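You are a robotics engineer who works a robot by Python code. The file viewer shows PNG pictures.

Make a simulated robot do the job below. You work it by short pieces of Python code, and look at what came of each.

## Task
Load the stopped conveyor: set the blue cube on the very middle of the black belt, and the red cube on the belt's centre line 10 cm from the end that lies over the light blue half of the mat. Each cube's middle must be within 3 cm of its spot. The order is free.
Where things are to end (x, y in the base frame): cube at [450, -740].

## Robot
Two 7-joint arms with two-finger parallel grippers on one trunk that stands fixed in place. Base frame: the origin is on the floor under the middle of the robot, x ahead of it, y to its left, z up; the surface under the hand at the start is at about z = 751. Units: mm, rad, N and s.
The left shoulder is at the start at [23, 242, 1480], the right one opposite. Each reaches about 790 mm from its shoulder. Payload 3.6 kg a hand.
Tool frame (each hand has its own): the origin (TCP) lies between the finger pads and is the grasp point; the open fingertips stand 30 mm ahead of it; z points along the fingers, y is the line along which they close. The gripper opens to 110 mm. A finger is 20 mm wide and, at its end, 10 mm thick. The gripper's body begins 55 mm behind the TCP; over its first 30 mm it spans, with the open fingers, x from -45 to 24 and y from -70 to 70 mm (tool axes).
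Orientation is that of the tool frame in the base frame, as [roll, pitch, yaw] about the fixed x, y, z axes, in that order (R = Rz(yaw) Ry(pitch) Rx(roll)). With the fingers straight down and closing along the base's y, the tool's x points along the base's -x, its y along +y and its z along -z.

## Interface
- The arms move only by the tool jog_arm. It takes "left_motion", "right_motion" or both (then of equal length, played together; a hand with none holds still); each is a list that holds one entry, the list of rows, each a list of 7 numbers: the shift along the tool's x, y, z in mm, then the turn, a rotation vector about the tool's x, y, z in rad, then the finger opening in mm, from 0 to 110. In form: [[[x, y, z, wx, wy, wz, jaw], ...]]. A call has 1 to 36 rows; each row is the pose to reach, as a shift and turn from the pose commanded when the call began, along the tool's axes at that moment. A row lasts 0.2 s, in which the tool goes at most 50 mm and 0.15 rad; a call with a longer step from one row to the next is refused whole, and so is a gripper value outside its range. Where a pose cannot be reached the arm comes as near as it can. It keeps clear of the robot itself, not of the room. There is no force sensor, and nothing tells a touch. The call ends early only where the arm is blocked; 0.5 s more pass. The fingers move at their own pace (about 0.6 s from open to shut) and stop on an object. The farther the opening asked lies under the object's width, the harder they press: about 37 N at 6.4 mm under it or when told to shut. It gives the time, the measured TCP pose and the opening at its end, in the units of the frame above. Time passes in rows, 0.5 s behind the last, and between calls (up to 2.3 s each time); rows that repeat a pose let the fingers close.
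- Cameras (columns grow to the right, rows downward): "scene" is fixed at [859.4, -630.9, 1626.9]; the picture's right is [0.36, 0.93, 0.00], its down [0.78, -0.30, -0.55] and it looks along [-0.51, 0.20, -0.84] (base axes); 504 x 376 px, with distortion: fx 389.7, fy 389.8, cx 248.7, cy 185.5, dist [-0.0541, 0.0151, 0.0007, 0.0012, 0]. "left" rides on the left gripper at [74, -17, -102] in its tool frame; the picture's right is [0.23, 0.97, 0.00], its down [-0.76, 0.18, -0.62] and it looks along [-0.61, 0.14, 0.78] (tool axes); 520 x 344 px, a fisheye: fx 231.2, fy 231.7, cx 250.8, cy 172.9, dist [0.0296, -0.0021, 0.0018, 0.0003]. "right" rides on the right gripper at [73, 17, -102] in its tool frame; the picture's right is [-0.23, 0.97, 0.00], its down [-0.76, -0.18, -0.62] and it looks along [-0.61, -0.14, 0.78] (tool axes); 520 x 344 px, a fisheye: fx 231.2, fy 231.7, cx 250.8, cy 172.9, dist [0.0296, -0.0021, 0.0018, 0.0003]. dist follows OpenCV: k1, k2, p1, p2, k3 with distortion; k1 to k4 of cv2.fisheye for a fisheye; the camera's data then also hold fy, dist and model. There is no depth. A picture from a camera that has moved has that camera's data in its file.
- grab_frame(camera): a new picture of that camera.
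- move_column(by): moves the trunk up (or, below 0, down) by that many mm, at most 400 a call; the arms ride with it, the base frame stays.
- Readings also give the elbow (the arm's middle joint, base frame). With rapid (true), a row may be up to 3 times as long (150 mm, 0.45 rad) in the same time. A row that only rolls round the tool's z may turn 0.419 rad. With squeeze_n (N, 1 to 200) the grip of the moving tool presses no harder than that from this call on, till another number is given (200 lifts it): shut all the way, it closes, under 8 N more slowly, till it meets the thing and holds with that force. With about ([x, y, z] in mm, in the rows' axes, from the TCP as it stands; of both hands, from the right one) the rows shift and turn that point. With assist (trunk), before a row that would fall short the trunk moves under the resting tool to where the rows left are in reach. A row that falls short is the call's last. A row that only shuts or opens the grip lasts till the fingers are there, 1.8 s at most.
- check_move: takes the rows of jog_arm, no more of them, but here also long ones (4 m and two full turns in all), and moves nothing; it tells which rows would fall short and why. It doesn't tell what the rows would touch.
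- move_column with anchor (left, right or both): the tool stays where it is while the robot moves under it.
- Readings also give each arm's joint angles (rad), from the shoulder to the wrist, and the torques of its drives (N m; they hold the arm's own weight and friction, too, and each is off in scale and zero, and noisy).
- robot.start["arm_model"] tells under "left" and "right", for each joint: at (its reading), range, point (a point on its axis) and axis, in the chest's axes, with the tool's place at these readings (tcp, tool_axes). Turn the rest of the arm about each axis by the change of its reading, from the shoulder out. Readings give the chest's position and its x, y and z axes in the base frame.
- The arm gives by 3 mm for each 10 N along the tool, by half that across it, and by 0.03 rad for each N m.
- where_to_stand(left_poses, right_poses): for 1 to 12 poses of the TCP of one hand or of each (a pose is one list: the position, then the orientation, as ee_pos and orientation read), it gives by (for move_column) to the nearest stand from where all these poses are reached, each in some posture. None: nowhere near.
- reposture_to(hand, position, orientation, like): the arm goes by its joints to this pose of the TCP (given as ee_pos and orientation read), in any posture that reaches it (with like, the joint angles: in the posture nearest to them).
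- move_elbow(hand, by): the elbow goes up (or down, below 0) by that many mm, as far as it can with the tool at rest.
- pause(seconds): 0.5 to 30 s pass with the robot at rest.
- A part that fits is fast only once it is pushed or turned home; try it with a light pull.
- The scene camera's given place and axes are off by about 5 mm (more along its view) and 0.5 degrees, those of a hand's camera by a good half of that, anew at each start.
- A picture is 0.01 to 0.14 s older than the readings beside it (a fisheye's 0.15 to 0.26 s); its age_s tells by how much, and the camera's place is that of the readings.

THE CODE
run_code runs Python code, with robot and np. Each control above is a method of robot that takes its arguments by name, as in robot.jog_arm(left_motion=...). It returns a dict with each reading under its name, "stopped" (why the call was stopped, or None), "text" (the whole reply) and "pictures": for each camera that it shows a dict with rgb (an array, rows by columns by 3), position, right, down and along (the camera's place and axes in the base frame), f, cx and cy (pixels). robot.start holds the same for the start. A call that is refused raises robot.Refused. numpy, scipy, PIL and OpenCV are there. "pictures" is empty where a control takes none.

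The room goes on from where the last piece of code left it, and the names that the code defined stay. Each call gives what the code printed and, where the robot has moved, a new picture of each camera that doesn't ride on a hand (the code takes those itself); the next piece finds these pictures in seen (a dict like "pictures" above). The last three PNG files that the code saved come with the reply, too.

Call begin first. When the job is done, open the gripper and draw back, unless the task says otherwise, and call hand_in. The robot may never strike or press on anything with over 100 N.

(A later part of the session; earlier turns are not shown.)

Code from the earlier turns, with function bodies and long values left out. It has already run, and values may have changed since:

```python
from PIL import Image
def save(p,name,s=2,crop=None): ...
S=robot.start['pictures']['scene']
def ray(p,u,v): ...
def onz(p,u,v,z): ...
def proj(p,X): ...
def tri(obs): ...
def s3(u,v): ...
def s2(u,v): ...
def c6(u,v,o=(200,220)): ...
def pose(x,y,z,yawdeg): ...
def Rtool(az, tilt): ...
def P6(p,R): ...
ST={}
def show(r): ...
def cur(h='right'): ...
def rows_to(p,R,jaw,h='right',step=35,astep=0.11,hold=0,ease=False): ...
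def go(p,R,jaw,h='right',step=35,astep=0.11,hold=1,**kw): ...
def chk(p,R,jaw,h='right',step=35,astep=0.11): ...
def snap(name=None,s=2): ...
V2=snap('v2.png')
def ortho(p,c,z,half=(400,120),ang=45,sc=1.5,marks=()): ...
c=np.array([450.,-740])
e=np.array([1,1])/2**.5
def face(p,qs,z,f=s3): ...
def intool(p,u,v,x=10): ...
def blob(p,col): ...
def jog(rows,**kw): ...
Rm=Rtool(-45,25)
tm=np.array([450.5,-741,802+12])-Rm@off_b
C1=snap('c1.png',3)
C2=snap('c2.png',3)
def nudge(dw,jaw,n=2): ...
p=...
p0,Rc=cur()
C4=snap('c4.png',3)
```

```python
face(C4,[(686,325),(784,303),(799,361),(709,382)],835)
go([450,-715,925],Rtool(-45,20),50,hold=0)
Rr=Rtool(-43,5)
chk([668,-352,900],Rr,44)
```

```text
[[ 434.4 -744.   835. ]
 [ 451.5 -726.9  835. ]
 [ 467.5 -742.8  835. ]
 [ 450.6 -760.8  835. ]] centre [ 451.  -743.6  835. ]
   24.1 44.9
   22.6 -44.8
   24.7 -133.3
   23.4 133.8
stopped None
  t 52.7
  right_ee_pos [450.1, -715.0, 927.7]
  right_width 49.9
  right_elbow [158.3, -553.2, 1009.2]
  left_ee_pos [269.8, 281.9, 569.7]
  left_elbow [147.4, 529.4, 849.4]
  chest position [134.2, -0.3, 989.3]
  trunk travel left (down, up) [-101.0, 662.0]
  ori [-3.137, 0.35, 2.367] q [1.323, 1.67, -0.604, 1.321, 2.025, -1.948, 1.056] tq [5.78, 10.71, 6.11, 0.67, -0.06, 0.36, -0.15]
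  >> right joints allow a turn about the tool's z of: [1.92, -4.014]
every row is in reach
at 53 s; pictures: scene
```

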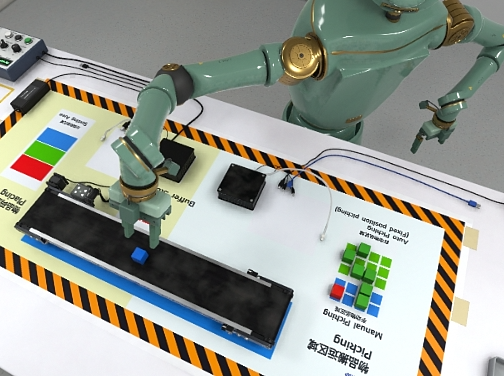

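```python
go([600,-540,915],Rtool(-43,12),44,hold=0)
go([666,-352,895],Rr,44,hold=0)
go([668,-352,845],Rr,44,step=20,hold=3); D1=snap('d1.png',3)
```

```text
stopped None
  t 54.5
  right_ee_pos [598.7, -541.7, 914.9]
  right_width 44.0
  right_elbow [315.9, -511.8, 963.3]
  left_ee_pos [269.9, 281.8, 569.7]
  left_elbow [147.4, 529.4, 849.4]
  chest position [134.3, -0.4, 989.3]
  trunk travel left (down, up) [-101.0, 662.0]
  ori [-3.138, 0.207, 2.387] q [1.689, 1.087, -0.733, 1.312, 2.138, -2.58, 1.812] tq [12.4, 4.2, 5.62, 2.31, -0.04, 0.2, -0.18]
  >> right joints allow a turn about the tool's z of: [1.222, -4.887]
stopped None
  t 56.1
  right_ee_pos [667.5, -350.9, 895.6]
  right_width 44.0
  right_elbow [400.2, -432.4, 986.4]
  left_ee_pos [269.9, 281.8, 569.6]
  left_elbow [148.8, 528.2, 850.6]
  chest position [135.1, -0.2, 987.6]
  trunk travel left (down, up) [-101.0, 662.0]
  ori [3.141, 0.083, 2.387] q [1.93, 0.749, -1.157, 1.246, 2.286, -2.456, 2.14] tq [15.87, 1.07, 5.88, 1.26, 0.03, 0.21, -0.2]
  >> right joints allow a turn about the tool's z of: [1.047, -5.411]
stopped None
  t 57.6
  right_ee_pos [668.0, -352.0, 846.1]
  right_width 44.0
  right_elbow [395.5, -439.4, 956.1]
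  left_ee_pos [270.0, 282.0, 569.5]
  left_elbow [148.8, 528.2, 850.6]
  chest position [135.3, 0.0, 987.5]
  trunk travel left (down, up) [-101.0, 662.0]
  ori [3.138, 0.089, 2.395] q [1.796, 0.77, -1.107, 1.297, 2.129, -2.327, 2.047] tq [16.62, 1.51, 6.02, 1.19, 0.1, 0.08, -0.16]
  >> right joints allow a turn about the tool's z of: [1.047, -5.236]
at 58 s; pictures: scene, d1.png
```

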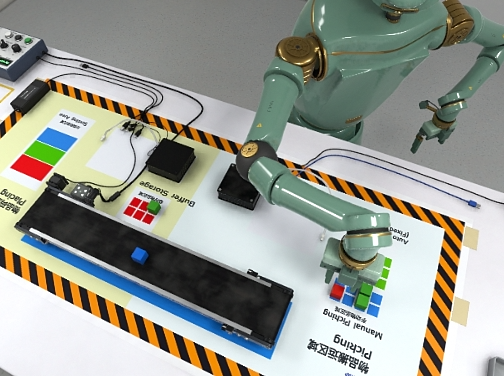

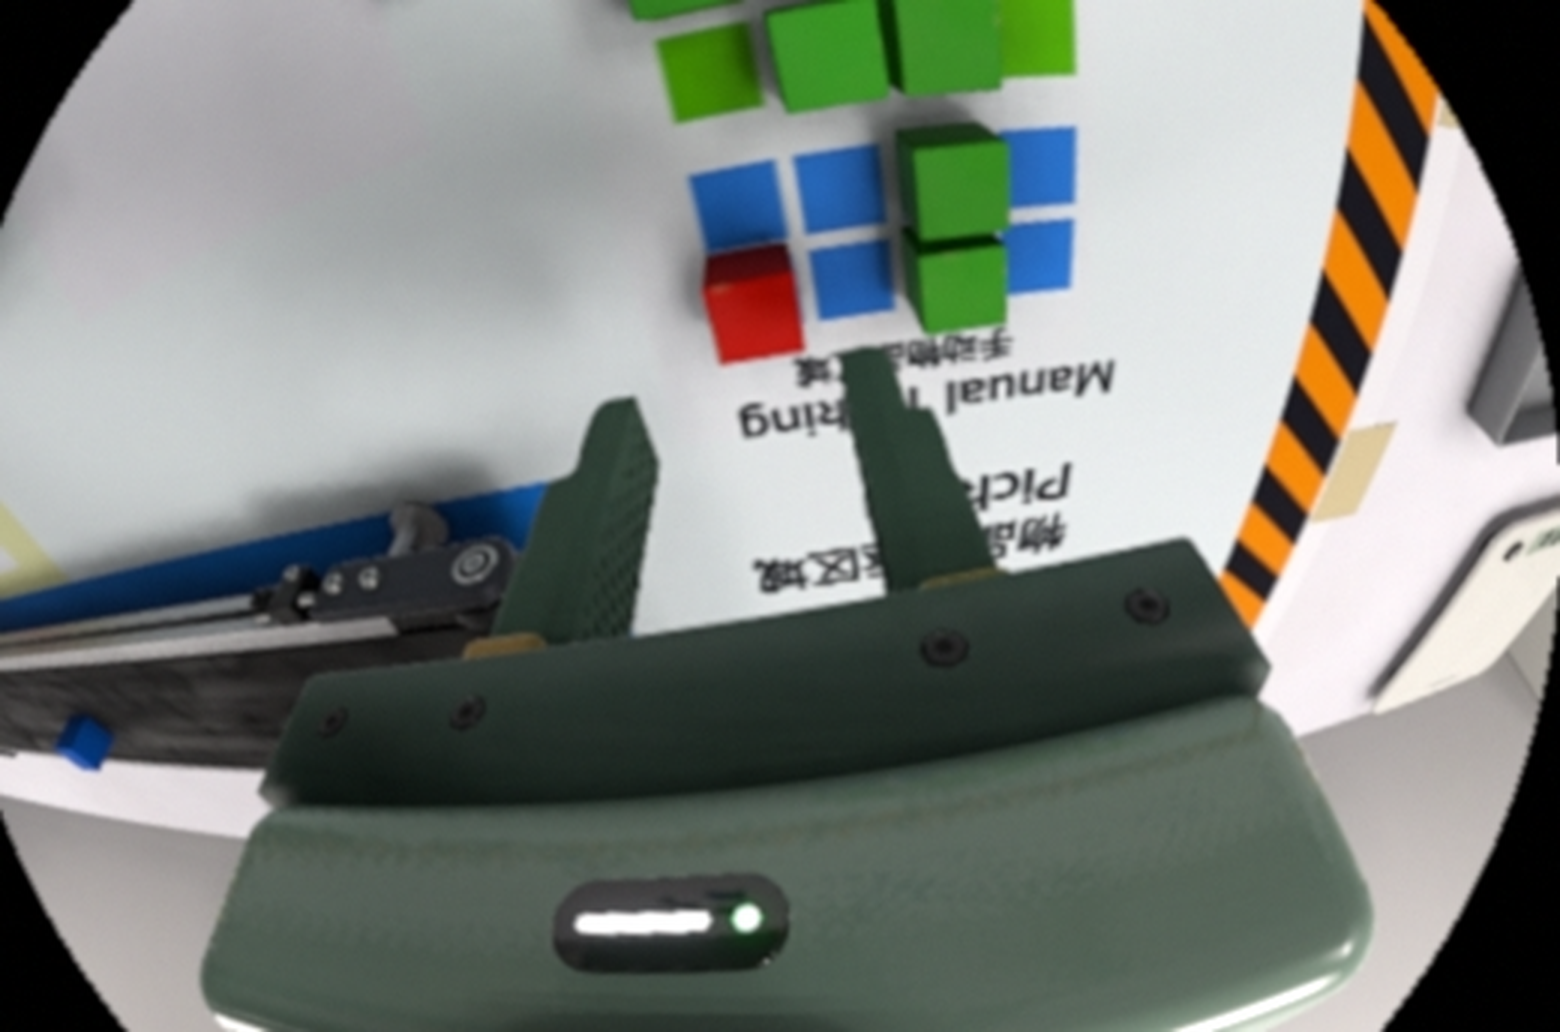

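```python
c2=face(D1,[(706,289),(794,275),(804,349),(720,365)],774)
face(D1,[(920,263),(1005,251),(1005,322),(925,333)],774)
cr=np.array([c2[0]+1.2,c2[1]+1.2,763.]); Rr=Rtool(-42,5)
go(cr-50*Rr[:,2],Rr,42,step=12,hold=3); D2=snap('d2.png',3)
```

```text
[[ 655.8 -350.2  774. ]
 [ 672.4 -334.4  774. ]
 [ 687.5 -350.6  774. ]
 [ 671.2 -367.5  774. ]] centre [ 671.7 -350.7  774. ]
   22.8 43.5
   22.2 -46.9
   23.5 -134.0
   23.2 131.6
[[ 696.8 -312.7  774. ]
 [ 712.8 -296.   774. ]
 [ 728.  -311.1  774. ]
 [ 711.8 -327.5  774. ]] centre [ 712.4 -311.8  774. ]
   23.1 46.3
   21.4 -44.6
   23.1 -134.7
   21.0 135.5
stopped None
  t 58.9
  right_ee_pos [670.9, -347.4, 809.3]
  right_width 41.8
  right_elbow [393.9, -436.8, 931.5]
  left_ee_pos [269.9, 282.1, 569.5]
  left_elbow [149.6, 530.4, 851.4]
  chest position [136.6, -0.6, 986.7]
  trunk travel left (down, up) [-101.0, 662.0]
  ori [3.14, 0.087, 2.405] q [1.698, 0.75, -1.051, 1.302, 2.028, -2.271, 2.002] tq [16.15, 2.97, 5.96, 1.94, 0.1, 0.12, -0.14]
  >> right joints allow a turn about the tool's z of: [1.047, -5.236]
at 59 s; pictures: scene, d2.png
```

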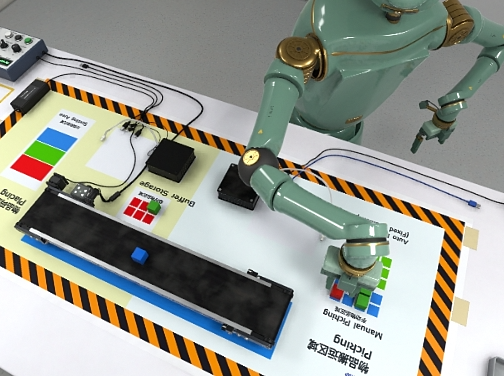

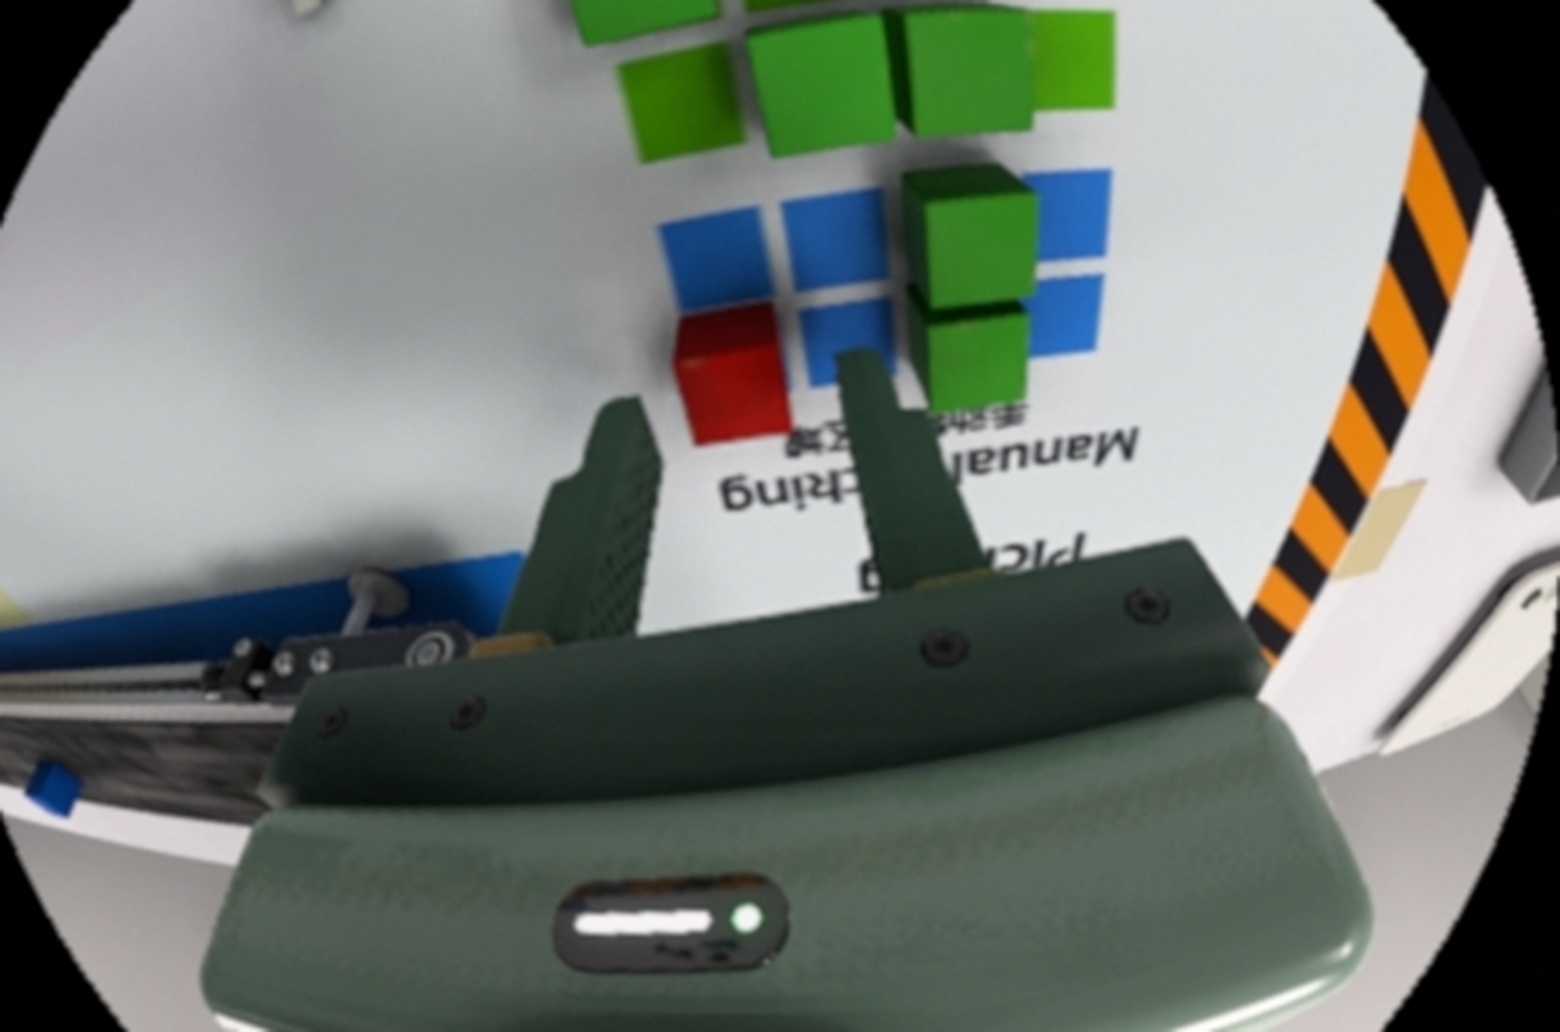

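```python
c3=face(D2,[(675,362),(780,343),(792,427),(695,446)],774)
cr=np.array([c3[0]+1.5,c3[1]+0.5,763.]); Rr=Rtool(-45,5)
go(cr-23*Rr[:,2],Rr,42,step=8,hold=3); D3=snap('d3.png',3)
```

```text
[[ 653.4 -350.1  774. ]
 [ 669.7 -333.5  774. ]
 [ 685.2 -350.1  774. ]
 [ 669.2 -367.4  774. ]] centre [ 669.4 -350.3  774. ]
   23.3 45.4
   22.7 -46.8
   23.6 -132.6
   23.5 132.5
stopped None
  t 60.6
  right_ee_pos [670.2, -345.8, 787.1]
  right_width 41.8
  right_elbow [393.7, -437.3, 920.7]
  left_ee_pos [269.9, 282.0, 569.5]
  left_elbow [149.6, 530.4, 851.4]
  chest position [136.6, -0.6, 986.7]
  trunk travel left (down, up) [-101.0, 662.0]
  ori [-3.135, 0.089, 2.363] q [1.656, 0.75, -1.056, 1.307, 1.974, -2.22, 2.012] tq [16.53, 3.2, 5.87, 2.08, 0.15, 0.05, -0.13]
  >> right joints allow a turn about the tool's z of: [1.047, -5.236]
at 61 s; pictures: scene, d3.png
```

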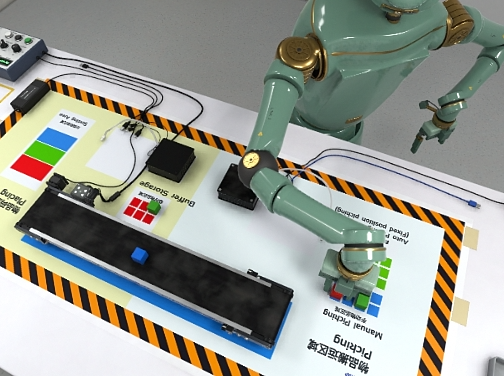

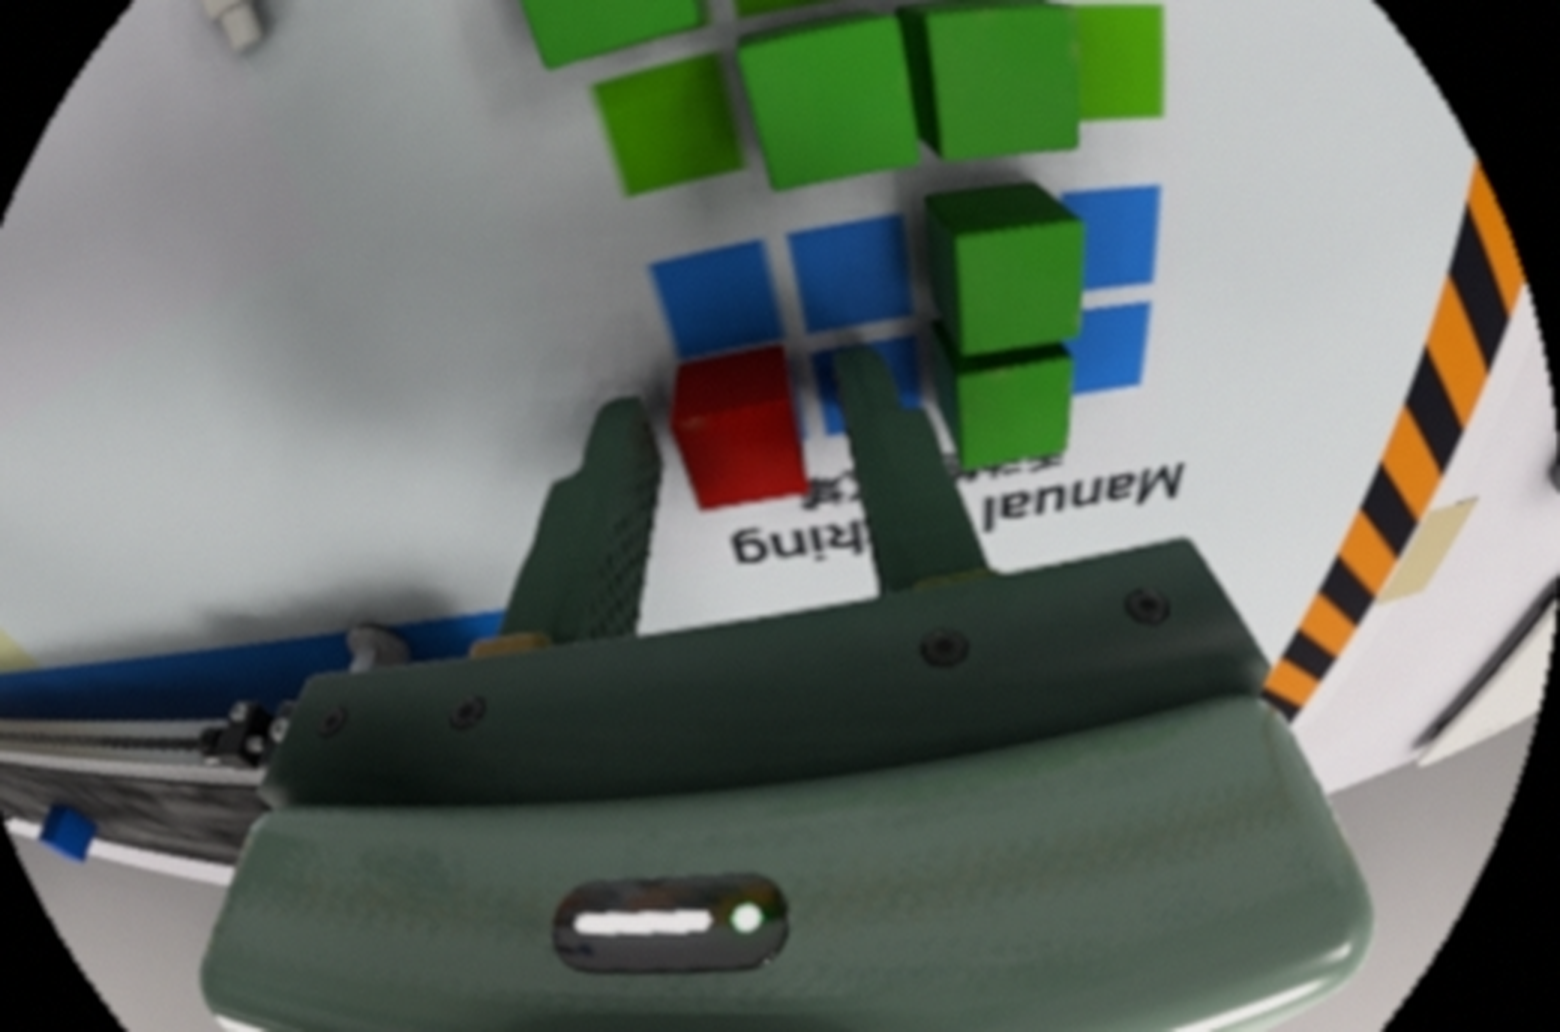

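```python
c4=face(D3,[(672,425),(795,402),(808,492),(701,511)],774)
nudge([0,-1.5,-1.5],42)
jog([[0,0,0,0,0,0,0]]*4,squeeze_n=25)
p0,Rc=cur(); zr_pick=p0[2]; off_r=Rc.T@(np.array([c4[0]+1,c4[1]+1,763])-p0); print(off_r)
D4=snap('d4.png',2)
if 20<ST['right_width']<28:
    go(p0+[0,0,35],Rr,0,step=12,hold=0)
    go(p0+[0,0,110],Rr,0,step=25,hold=2); D5=snap('d5.png',2)
```

```text
[[ 654.  -350.8  774. ]
 [ 671.2 -333.9  774. ]
 [ 686.4 -351.   774. ]
 [ 669.9 -367.5  774. ]] centre [ 670.4 -350.8  774. ]
   24.1 44.4
   22.9 -48.5
   23.2 -134.9
   23.1 133.7
None [669.3, -348.3, 787.3] 41.8 q [1.651, 0.754, -1.052, 1.306, 1.969, -2.215, 2.004] tq [15.98, 3.18, 6.22, 2.35, 0.04, 0.18, -0.17]
stopped None
  t 62.8
  right_ee_pos [668.6, -347.1, 787.6]
  right_width 23.9
  right_elbow [390.4, -435.1, 921.6]
  left_ee_pos [269.8, 282.0, 569.5]
  left_elbow [149.6, 530.4, 851.4]
  chest position [136.4, -0.5, 986.7]
  trunk travel left (down, up) [-101.0, 662.0]
  ori [-3.136, 0.086, 2.358] q [1.655, 0.75, -1.056, 1.3, 1.972, -2.218, 2.012] tq [15.44, 2.71, 5.63, 1.85, 0.09, 0.2, -0.16]
[-1.7  0.2 24.8]
stopped None
  t 63.9
  right_ee_pos [670.4, -350.1, 822.5]
  right_width 23.9
  right_elbow [396.9, -438.6, 939.0]
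  left_ee_pos [270.0, 282.0, 569.5]
  left_elbow [149.6, 530.4, 851.4]
  chest position [136.7, -0.6, 986.6]
  trunk travel left (down, up) [-101.0, 662.0]
  ori [3.138, 0.09, 2.358] q [1.733, 0.763, -1.075, 1.306, 2.063, -2.288, 2.059] tq [16.01, 2.3, 6.04, 1.41, 0.07, 0.07, -0.15]
  >> right joints allow a turn about the tool's z of: [1.047, -5.236]
stopped None
  t 65.1
  right_ee_pos [668.1, -344.6, 897.1]
  right_width 23.9
  right_elbow [403.0, -432.8, 989.3]
  left_ee_pos [270.0, 282.0, 569.4]
  left_elbow [149.6, 530.4, 851.4]
  chest position [136.7, -0.6, 986.6]
  trunk travel left (down, up) [-101.0, 662.0]
  ori [-3.14, 0.087, 2.359] q [1.946, 0.744, -1.178, 1.248, 2.297, -2.452, 2.182] tq [16.12, 0.92, 6.06, 0.93, 0.03, 0.21, -0.17]
  >> right joints allow a turn about the tool's z of: [1.047, -5.411]
at 65 s; pictures: scene, d4.png, d5.png
```

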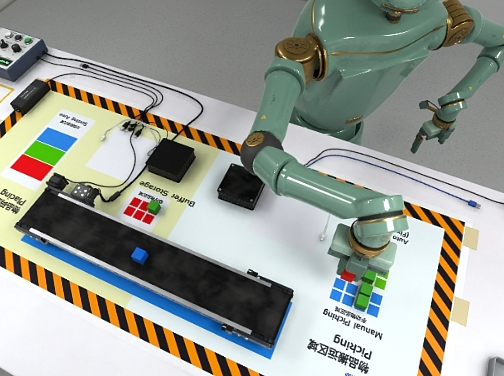

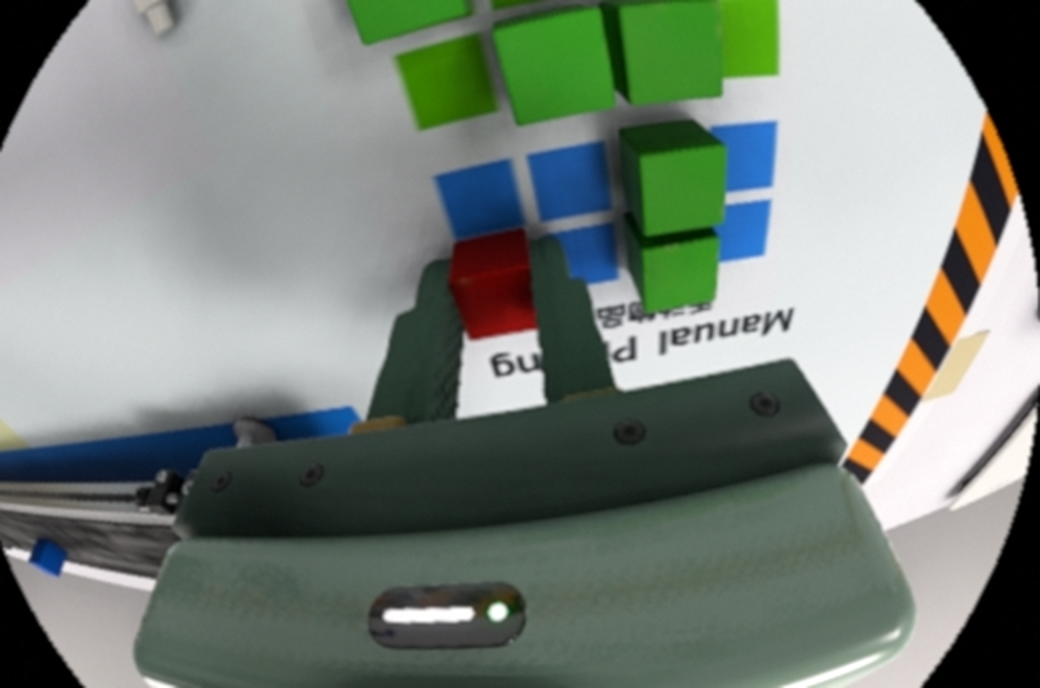

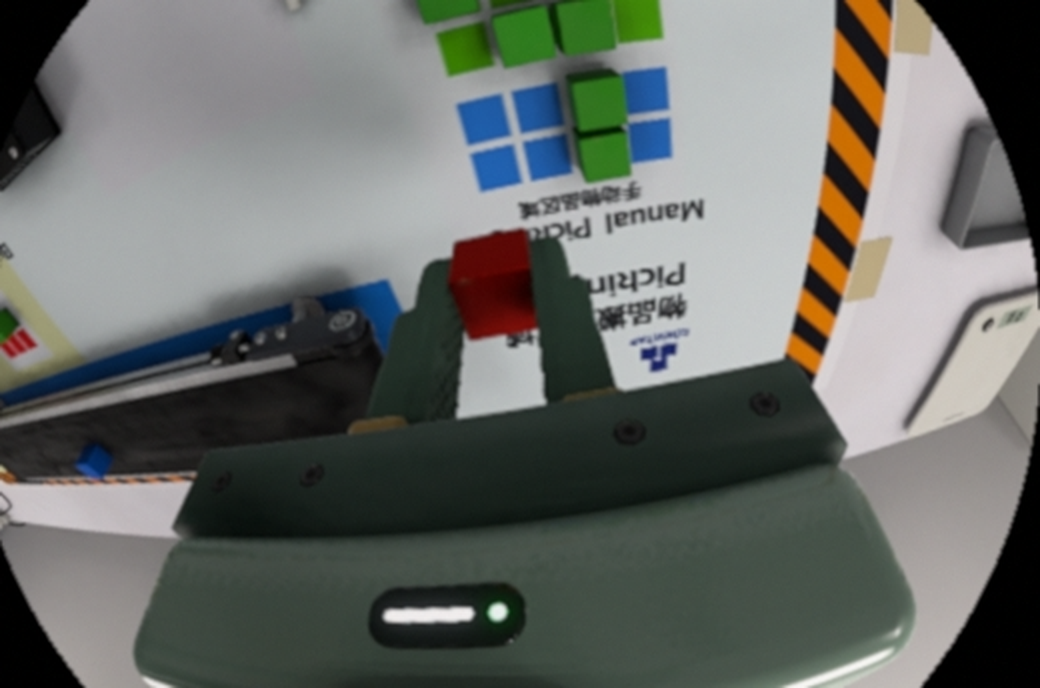

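```python
tr=np.array([620,-571.5,811.3+12])-Rr@off_r; print(tr)
go(tr+[0,0,50],Rr,0,step=30,hold=2); E1=snap('e1.png',2)
go(tr+[0,0,8],Rr,0,step=10,hold=3); E2=snap('e2.png',2)
```

```text
[ 617.1 -568.9  847.9]
stopped None
  t 67.2
  right_ee_pos [616.2, -568.6, 896.2]
  right_width 23.9
  right_elbow [345.4, -491.1, 980.0]
  left_ee_pos [269.9, 282.2, 569.5]
  left_elbow [152.8, 527.7, 850.6]
  chest position [136.7, 0.1, 985.8]
  trunk travel left (down, up) [-101.0, 662.0]
  ori [3.141, 0.087, 2.359] q [1.868, 1.007, -0.929, 0.967, 2.11, -2.496, 1.604] tq [13.62, 2.3, 4.45, 2.71, 0.07, 0.13, -0.11]
  >> right joints allow a turn about the tool's z of: [1.571, -4.712]
stopped None
  t 68.9
  right_ee_pos [616.8, -570.3, 856.0]
  right_width 23.9
  right_elbow [336.2, -496.5, 960.4]
  left_ee_pos [269.9, 282.0, 569.6]
  left_elbow [152.8, 527.7, 850.6]
  chest position [136.7, -0.1, 985.8]
  trunk travel left (down, up) [-101.0, 662.0]
  ori [-3.14, 0.084, 2.349] q [1.752, 1.026, -0.895, 1.002, 2.016, -2.353, 1.524] tq [13.93, 3.5, 4.89, 2.51, 0.12, 0.13, -0.14]
  >> right joints allow a turn about the tool's z of: [1.571, -4.712]
at 69 s; pictures: scene, e1.png, e2.png
```

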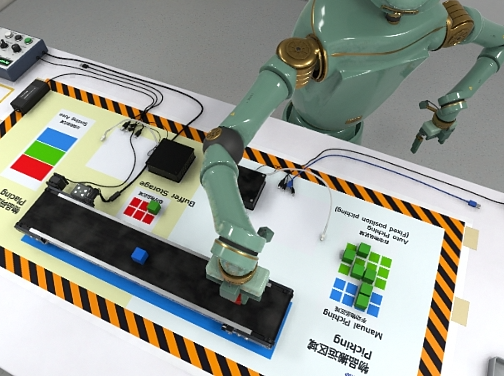

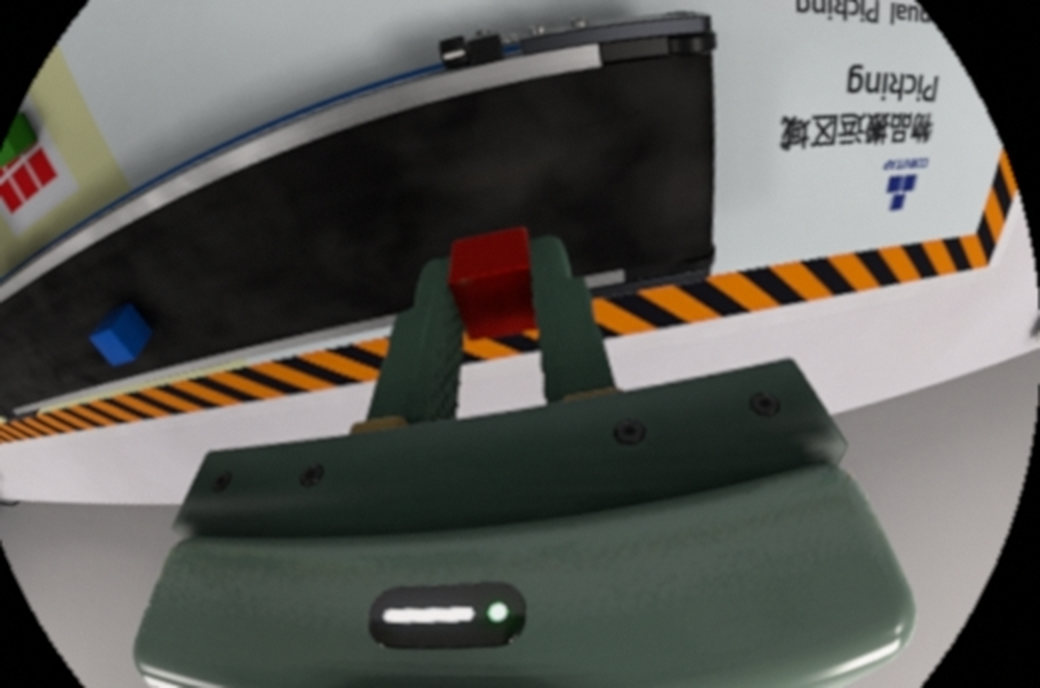

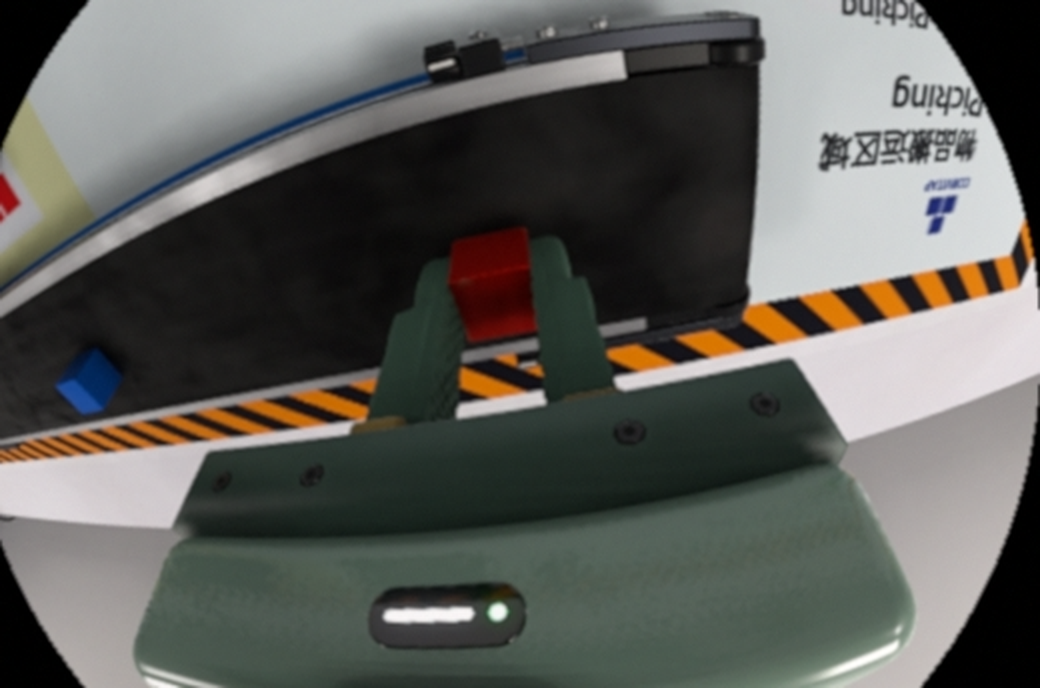

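```python
print('end u',[round(float((onz(E1,*s2(*q),803)[:2]-c)@e),1) for q in [(712,100),(713,200)]])
r=nudge([0,0,-4],0); base=np.array(r['right_joint torques'])
for i in range(6):
    r=nudge([0,0,-1.5],0); dt=np.array(r['right_joint torques'])-base
    if dt[0]+dt[1]+dt[2]<-2.5: print('touch'); break
```

```text
end u [336.3, 336.6]
None [617.0, -569.7, 853.5] 23.9 q [1.742, 1.028, -0.894, 1.005, 2.009, -2.339, 1.517] tq [14.14, 3.22, 5.08, 2.4, 0.01, 0.17, -0.14]
None [616.9, -569.8, 851.7] 23.9 q [1.735, 1.028, -0.892, 1.007, 2.004, -2.332, 1.513] tq [14.14, 3.27, 5.16, 2.38, 0.05, 0.17, -0.17]
None [617.2, -571.7, 849.9] 23.9 q [1.731, 1.026, -0.89, 1.004, 1.997, -2.325, 1.504] tq [13.68, 4.32, 4.91, 2.53, 0.11, 0.15, -0.13]
None [617.3, -571.1, 847.3] 23.9 q [1.726, 1.03, -0.89, 1.009, 1.997, -2.32, 1.504] tq [14.01, 4.02, 5.0, 2.36, 0.08, 0.13, -0.17]
None [617.5, -571.6, 847.3] 23.9 q [1.726, 1.028, -0.888, 1.004, 1.993, -2.316, 1.499] tq [13.39, 3.61, 4.7, 2.03, -0.08, 0.02, -0.13]
None [617.4, -571.5, 847.1] 23.9 q [1.724, 1.028, -0.888, 1.005, 1.99, -2.314, 1.499] tq [11.67, 3.01, 3.77, 1.69, 0.12, 0.33, -0.18]
touch
at 73 s; pictures: scene
```

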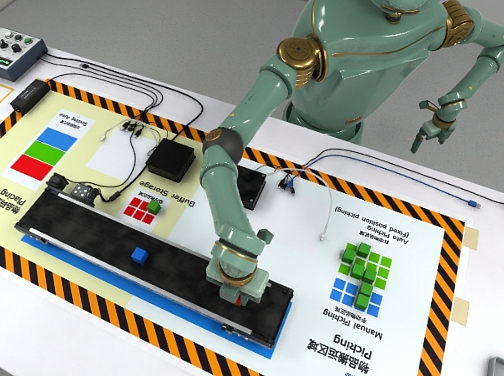

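```python
nudge([0,0,1.5],0); nudge([0,0,0],50,n=4)
p0,Rc=cur()
go(p0+[-3,3,45],Rr,50,step=12,hold=1)
go([540,-610,950],Rtool(-35,5),110,step=25,hold=3); F1=snap('f1.png',2)
S4=robot.grab_frame(camera='scene')['pictures']['scene']
```

```text
None [617.3, -571.4, 847.2] 23.9 q [1.724, 1.031, -0.89, 1.011, 1.993, -2.316, 1.503] tq [12.25, 3.77, 4.67, 2.25, 0.3, 0.27, -0.19]
None [616.4, -570.5, 847.1] 50.0 q [1.723, 1.031, -0.89, 1.011, 1.993, -2.314, 1.503] tq [13.88, 3.99, 5.01, 2.38, 0.11, 0.15, -0.19]
stopped None
  t 75.4
  right_ee_pos [614.0, -567.4, 891.5]
  right_width 50.0
  right_elbow [340.1, -493.9, 974.3]
  left_ee_pos [269.9, 282.0, 569.5]
  left_elbow [152.8, 527.7, 850.6]
  chest position [136.7, -0.0, 985.8]
  trunk travel left (down, up) [-101.0, 662.0]
  ori [-3.139, 0.088, 2.357] q [1.848, 1.019, -0.929, 0.993, 2.107, -2.475, 1.602] tq [13.85, 2.71, 4.87, 2.33, 0.13, 0.13, -0.16]
  >> right joints allow a turn about the tool's z of: [1.571, -4.712]
stopped None
  t 77.1
  right_ee_pos [536.9, -610.6, 951.5]
  right_width 110.3
  right_elbow [278.5, -526.8, 1003.1]
  left_ee_pos [269.8, 281.9, 569.6]
  left_elbow [150.0, 529.5, 853.4]
  chest position [135.5, -0.3, 990.3]
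  trunk travel left (down, up) [-101.0, 662.0]
  ori [3.136, 0.09, 2.529] q [2.014, 1.239, -1.052, 1.124, 2.417, -2.684, 1.552] tq [10.78, -0.54, 5.07, 1.49, 0.13, 0.11, -0.12]
  >> right joints allow a turn about the tool's z of: [1.571, -4.538]
at 77 s; pictures: scene, f1.png
```

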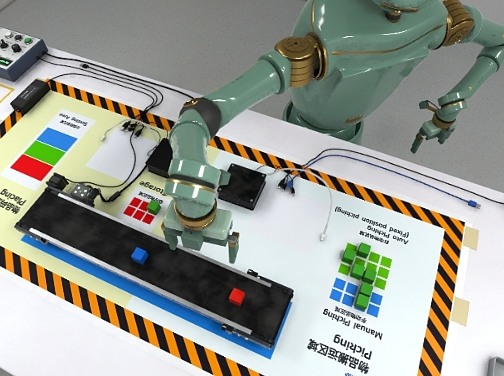

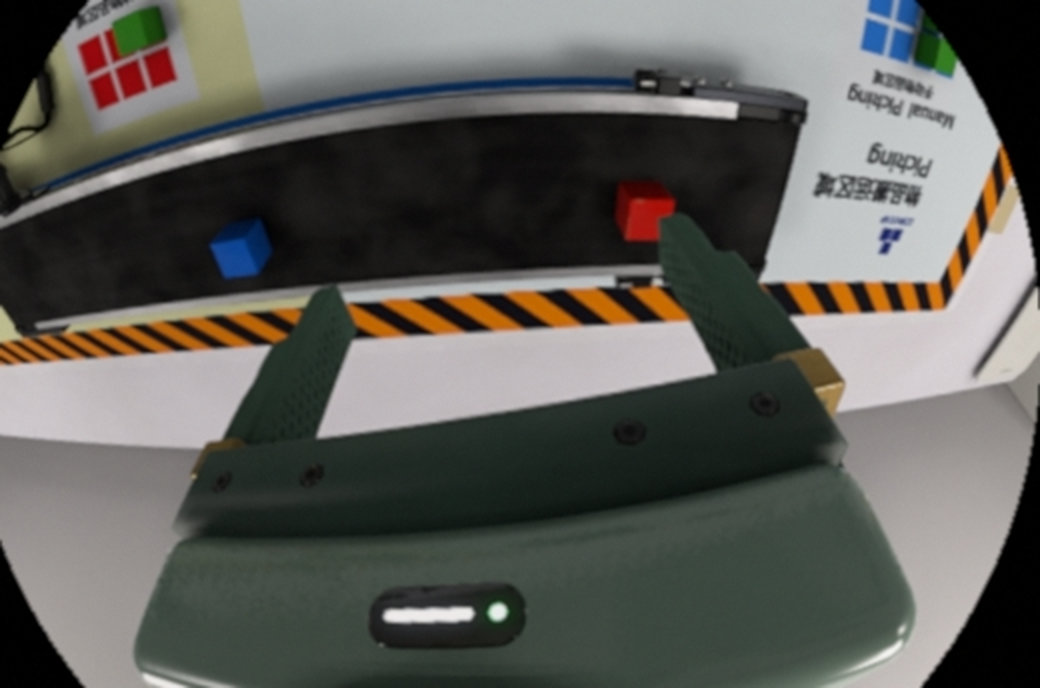

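```python
n_=np.array([1,-1])/2**.5
for nm,q in (('blue',(241,249)),('red',(645,211))):
    X=onz(F1,*s2(*q),823); print('hand cam',nm,X,'along/across',round((X[:2]-c)@e,1),round((X[:2]-c)@n_,1))
go([520,-520,1000],Rtool(-25,20),110,step=25,hold=1)
r=robot.move_column(by=250); show(r)
robot.pause(seconds=2)
S5=robot.grab_frame(camera='scene')['pictures']['scene']
for nm,col,near in (('blue','b',(139,255)),('red','r',(237,297))):
    b=min(blob(S5,col),key=lambda b:np.hypot(b[1][0]-near[0],b[1][1]-near[1])); X=onz(S5,*b[1],823)
    print('scene',nm,b,X,'along/across',round((X[:2]-c)@e,1),round((X[:2]-c)@n_,1))
im=ortho(S5,c,808,half=(400,90),sc=2).astype(float).mean(2)
g=np.gradient(im[140:200].mean(0)); print('belt ends (scene)',np.argmin(g[:300])/2-400,(1400+np.argmax(g[1400:1520]))/2-400)
g=np.gradient(im[:,950:1150].mean(1)); print('belt edges (scene)',(40+np.argmin(g[40:120]))/2-90,(220+np.argmax(g[220:280]))/2-90)
Image.fromarray(np.vstack([ortho(p,c,811,half=(400,90)) for p in (S5,F1)])).save('o.png')
Image.fromarray(np.hstack([S['rgb'],S5['rgb']]).astype(np.uint8)).resize((1764,658),Image.LANCZOS).save('cmp.png')
```

```text
hand cam blue [ 451.2 -746.   823. ] along/across -3.4 5.1
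hand cam red [ 616.1 -576.7  823. ] along/across 232.9 2.0
stopped None
  t 78.6
  right_ee_pos [521.8, -520.1, 997.4]
  right_width 110.3
  right_elbow [237.5, -544.9, 1004.2]
  left_ee_pos [270.0, 281.9, 569.5]
  left_elbow [150.0, 529.5, 853.4]
  chest position [135.6, -0.4, 990.3]
  trunk travel left (down, up) [-101.0, 662.0]
  ori [-3.141, 0.349, 2.708] q [2.032, 1.377, -1.004, 1.681, 2.419, -2.527, 1.655] tq [9.38, -0.69, 5.74, -0.13, 0.07, 0.05, -0.15]
  >> right joints allow a turn about the tool's z of: [1.396, -4.887]
stopped None
  t 82.3
  right_ee_pos [522.3, -521.7, 1247.6]
  right_width 110.3
  right_elbow [215.9, -509.4, 1276.5]
  left_ee_pos [270.4, 282.2, 819.0]
  left_elbow [105.6, 507.7, 1079.8]
  chest position [39.2, -0.1, 1237.7]
  trunk travel left (down, up) [-351.0, 412.0]
  ori [-3.141, 0.349, 2.708] q [1.873, 1.108, -1.192, 1.292, 2.149, -2.318, 1.382] tq [13.09, -1.9, 5.5, 0.79, 0.08, 0.16, -0.21]
scene blue (204, [139.2, 254.9]) [ 450.7 -734.1  823. ] along/across 4.6 -3.7
scene red (192, [236.5, 295.9]) [ 614.4 -563.7  823. ] along/across 240.9 -8.4
belt ends (scene) -319.5 351.0
belt edges (scene) -59.0 39.0
at 84 s; pictures: scene, o.png, cmp.png
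```

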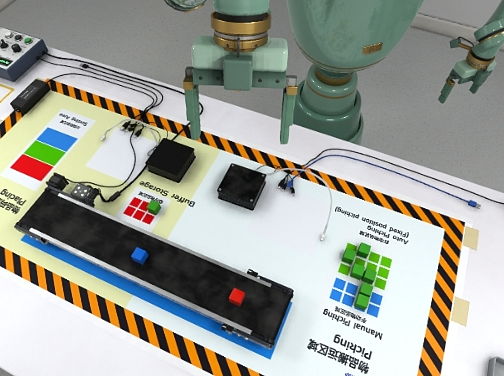

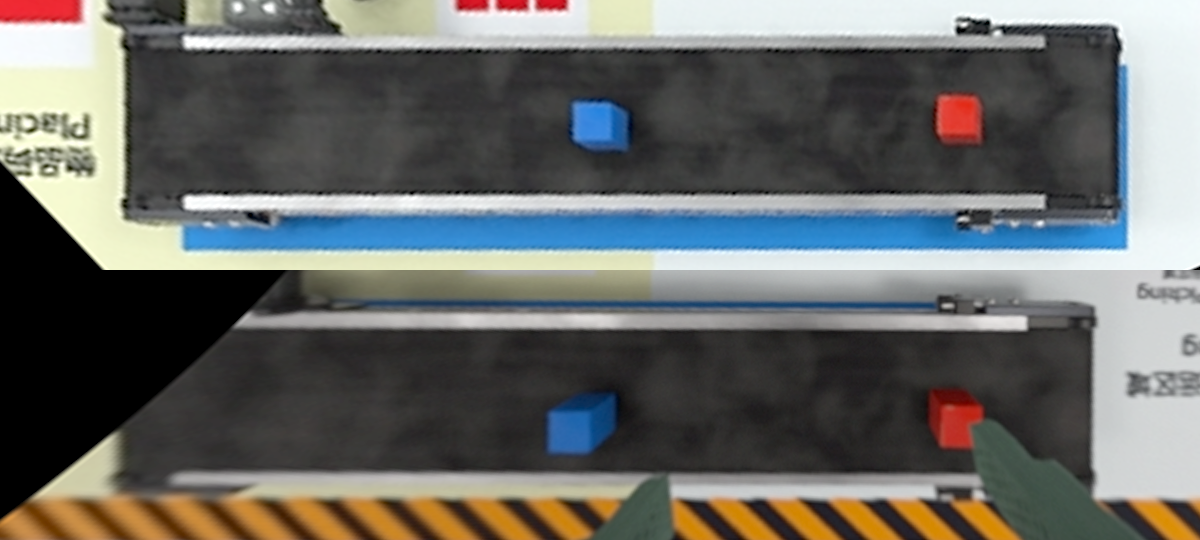

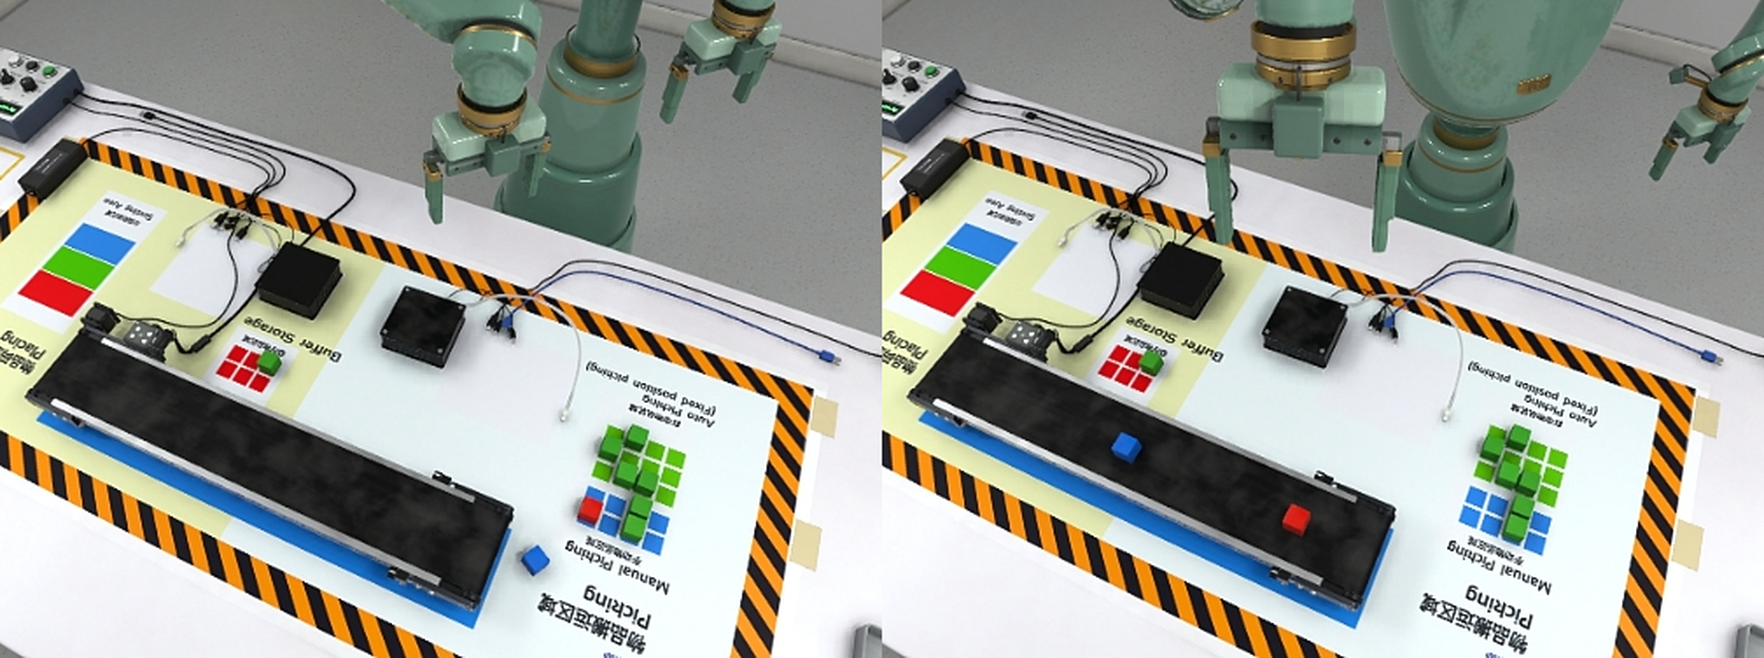

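Request:
hand_in()

```text
Handed in.
```

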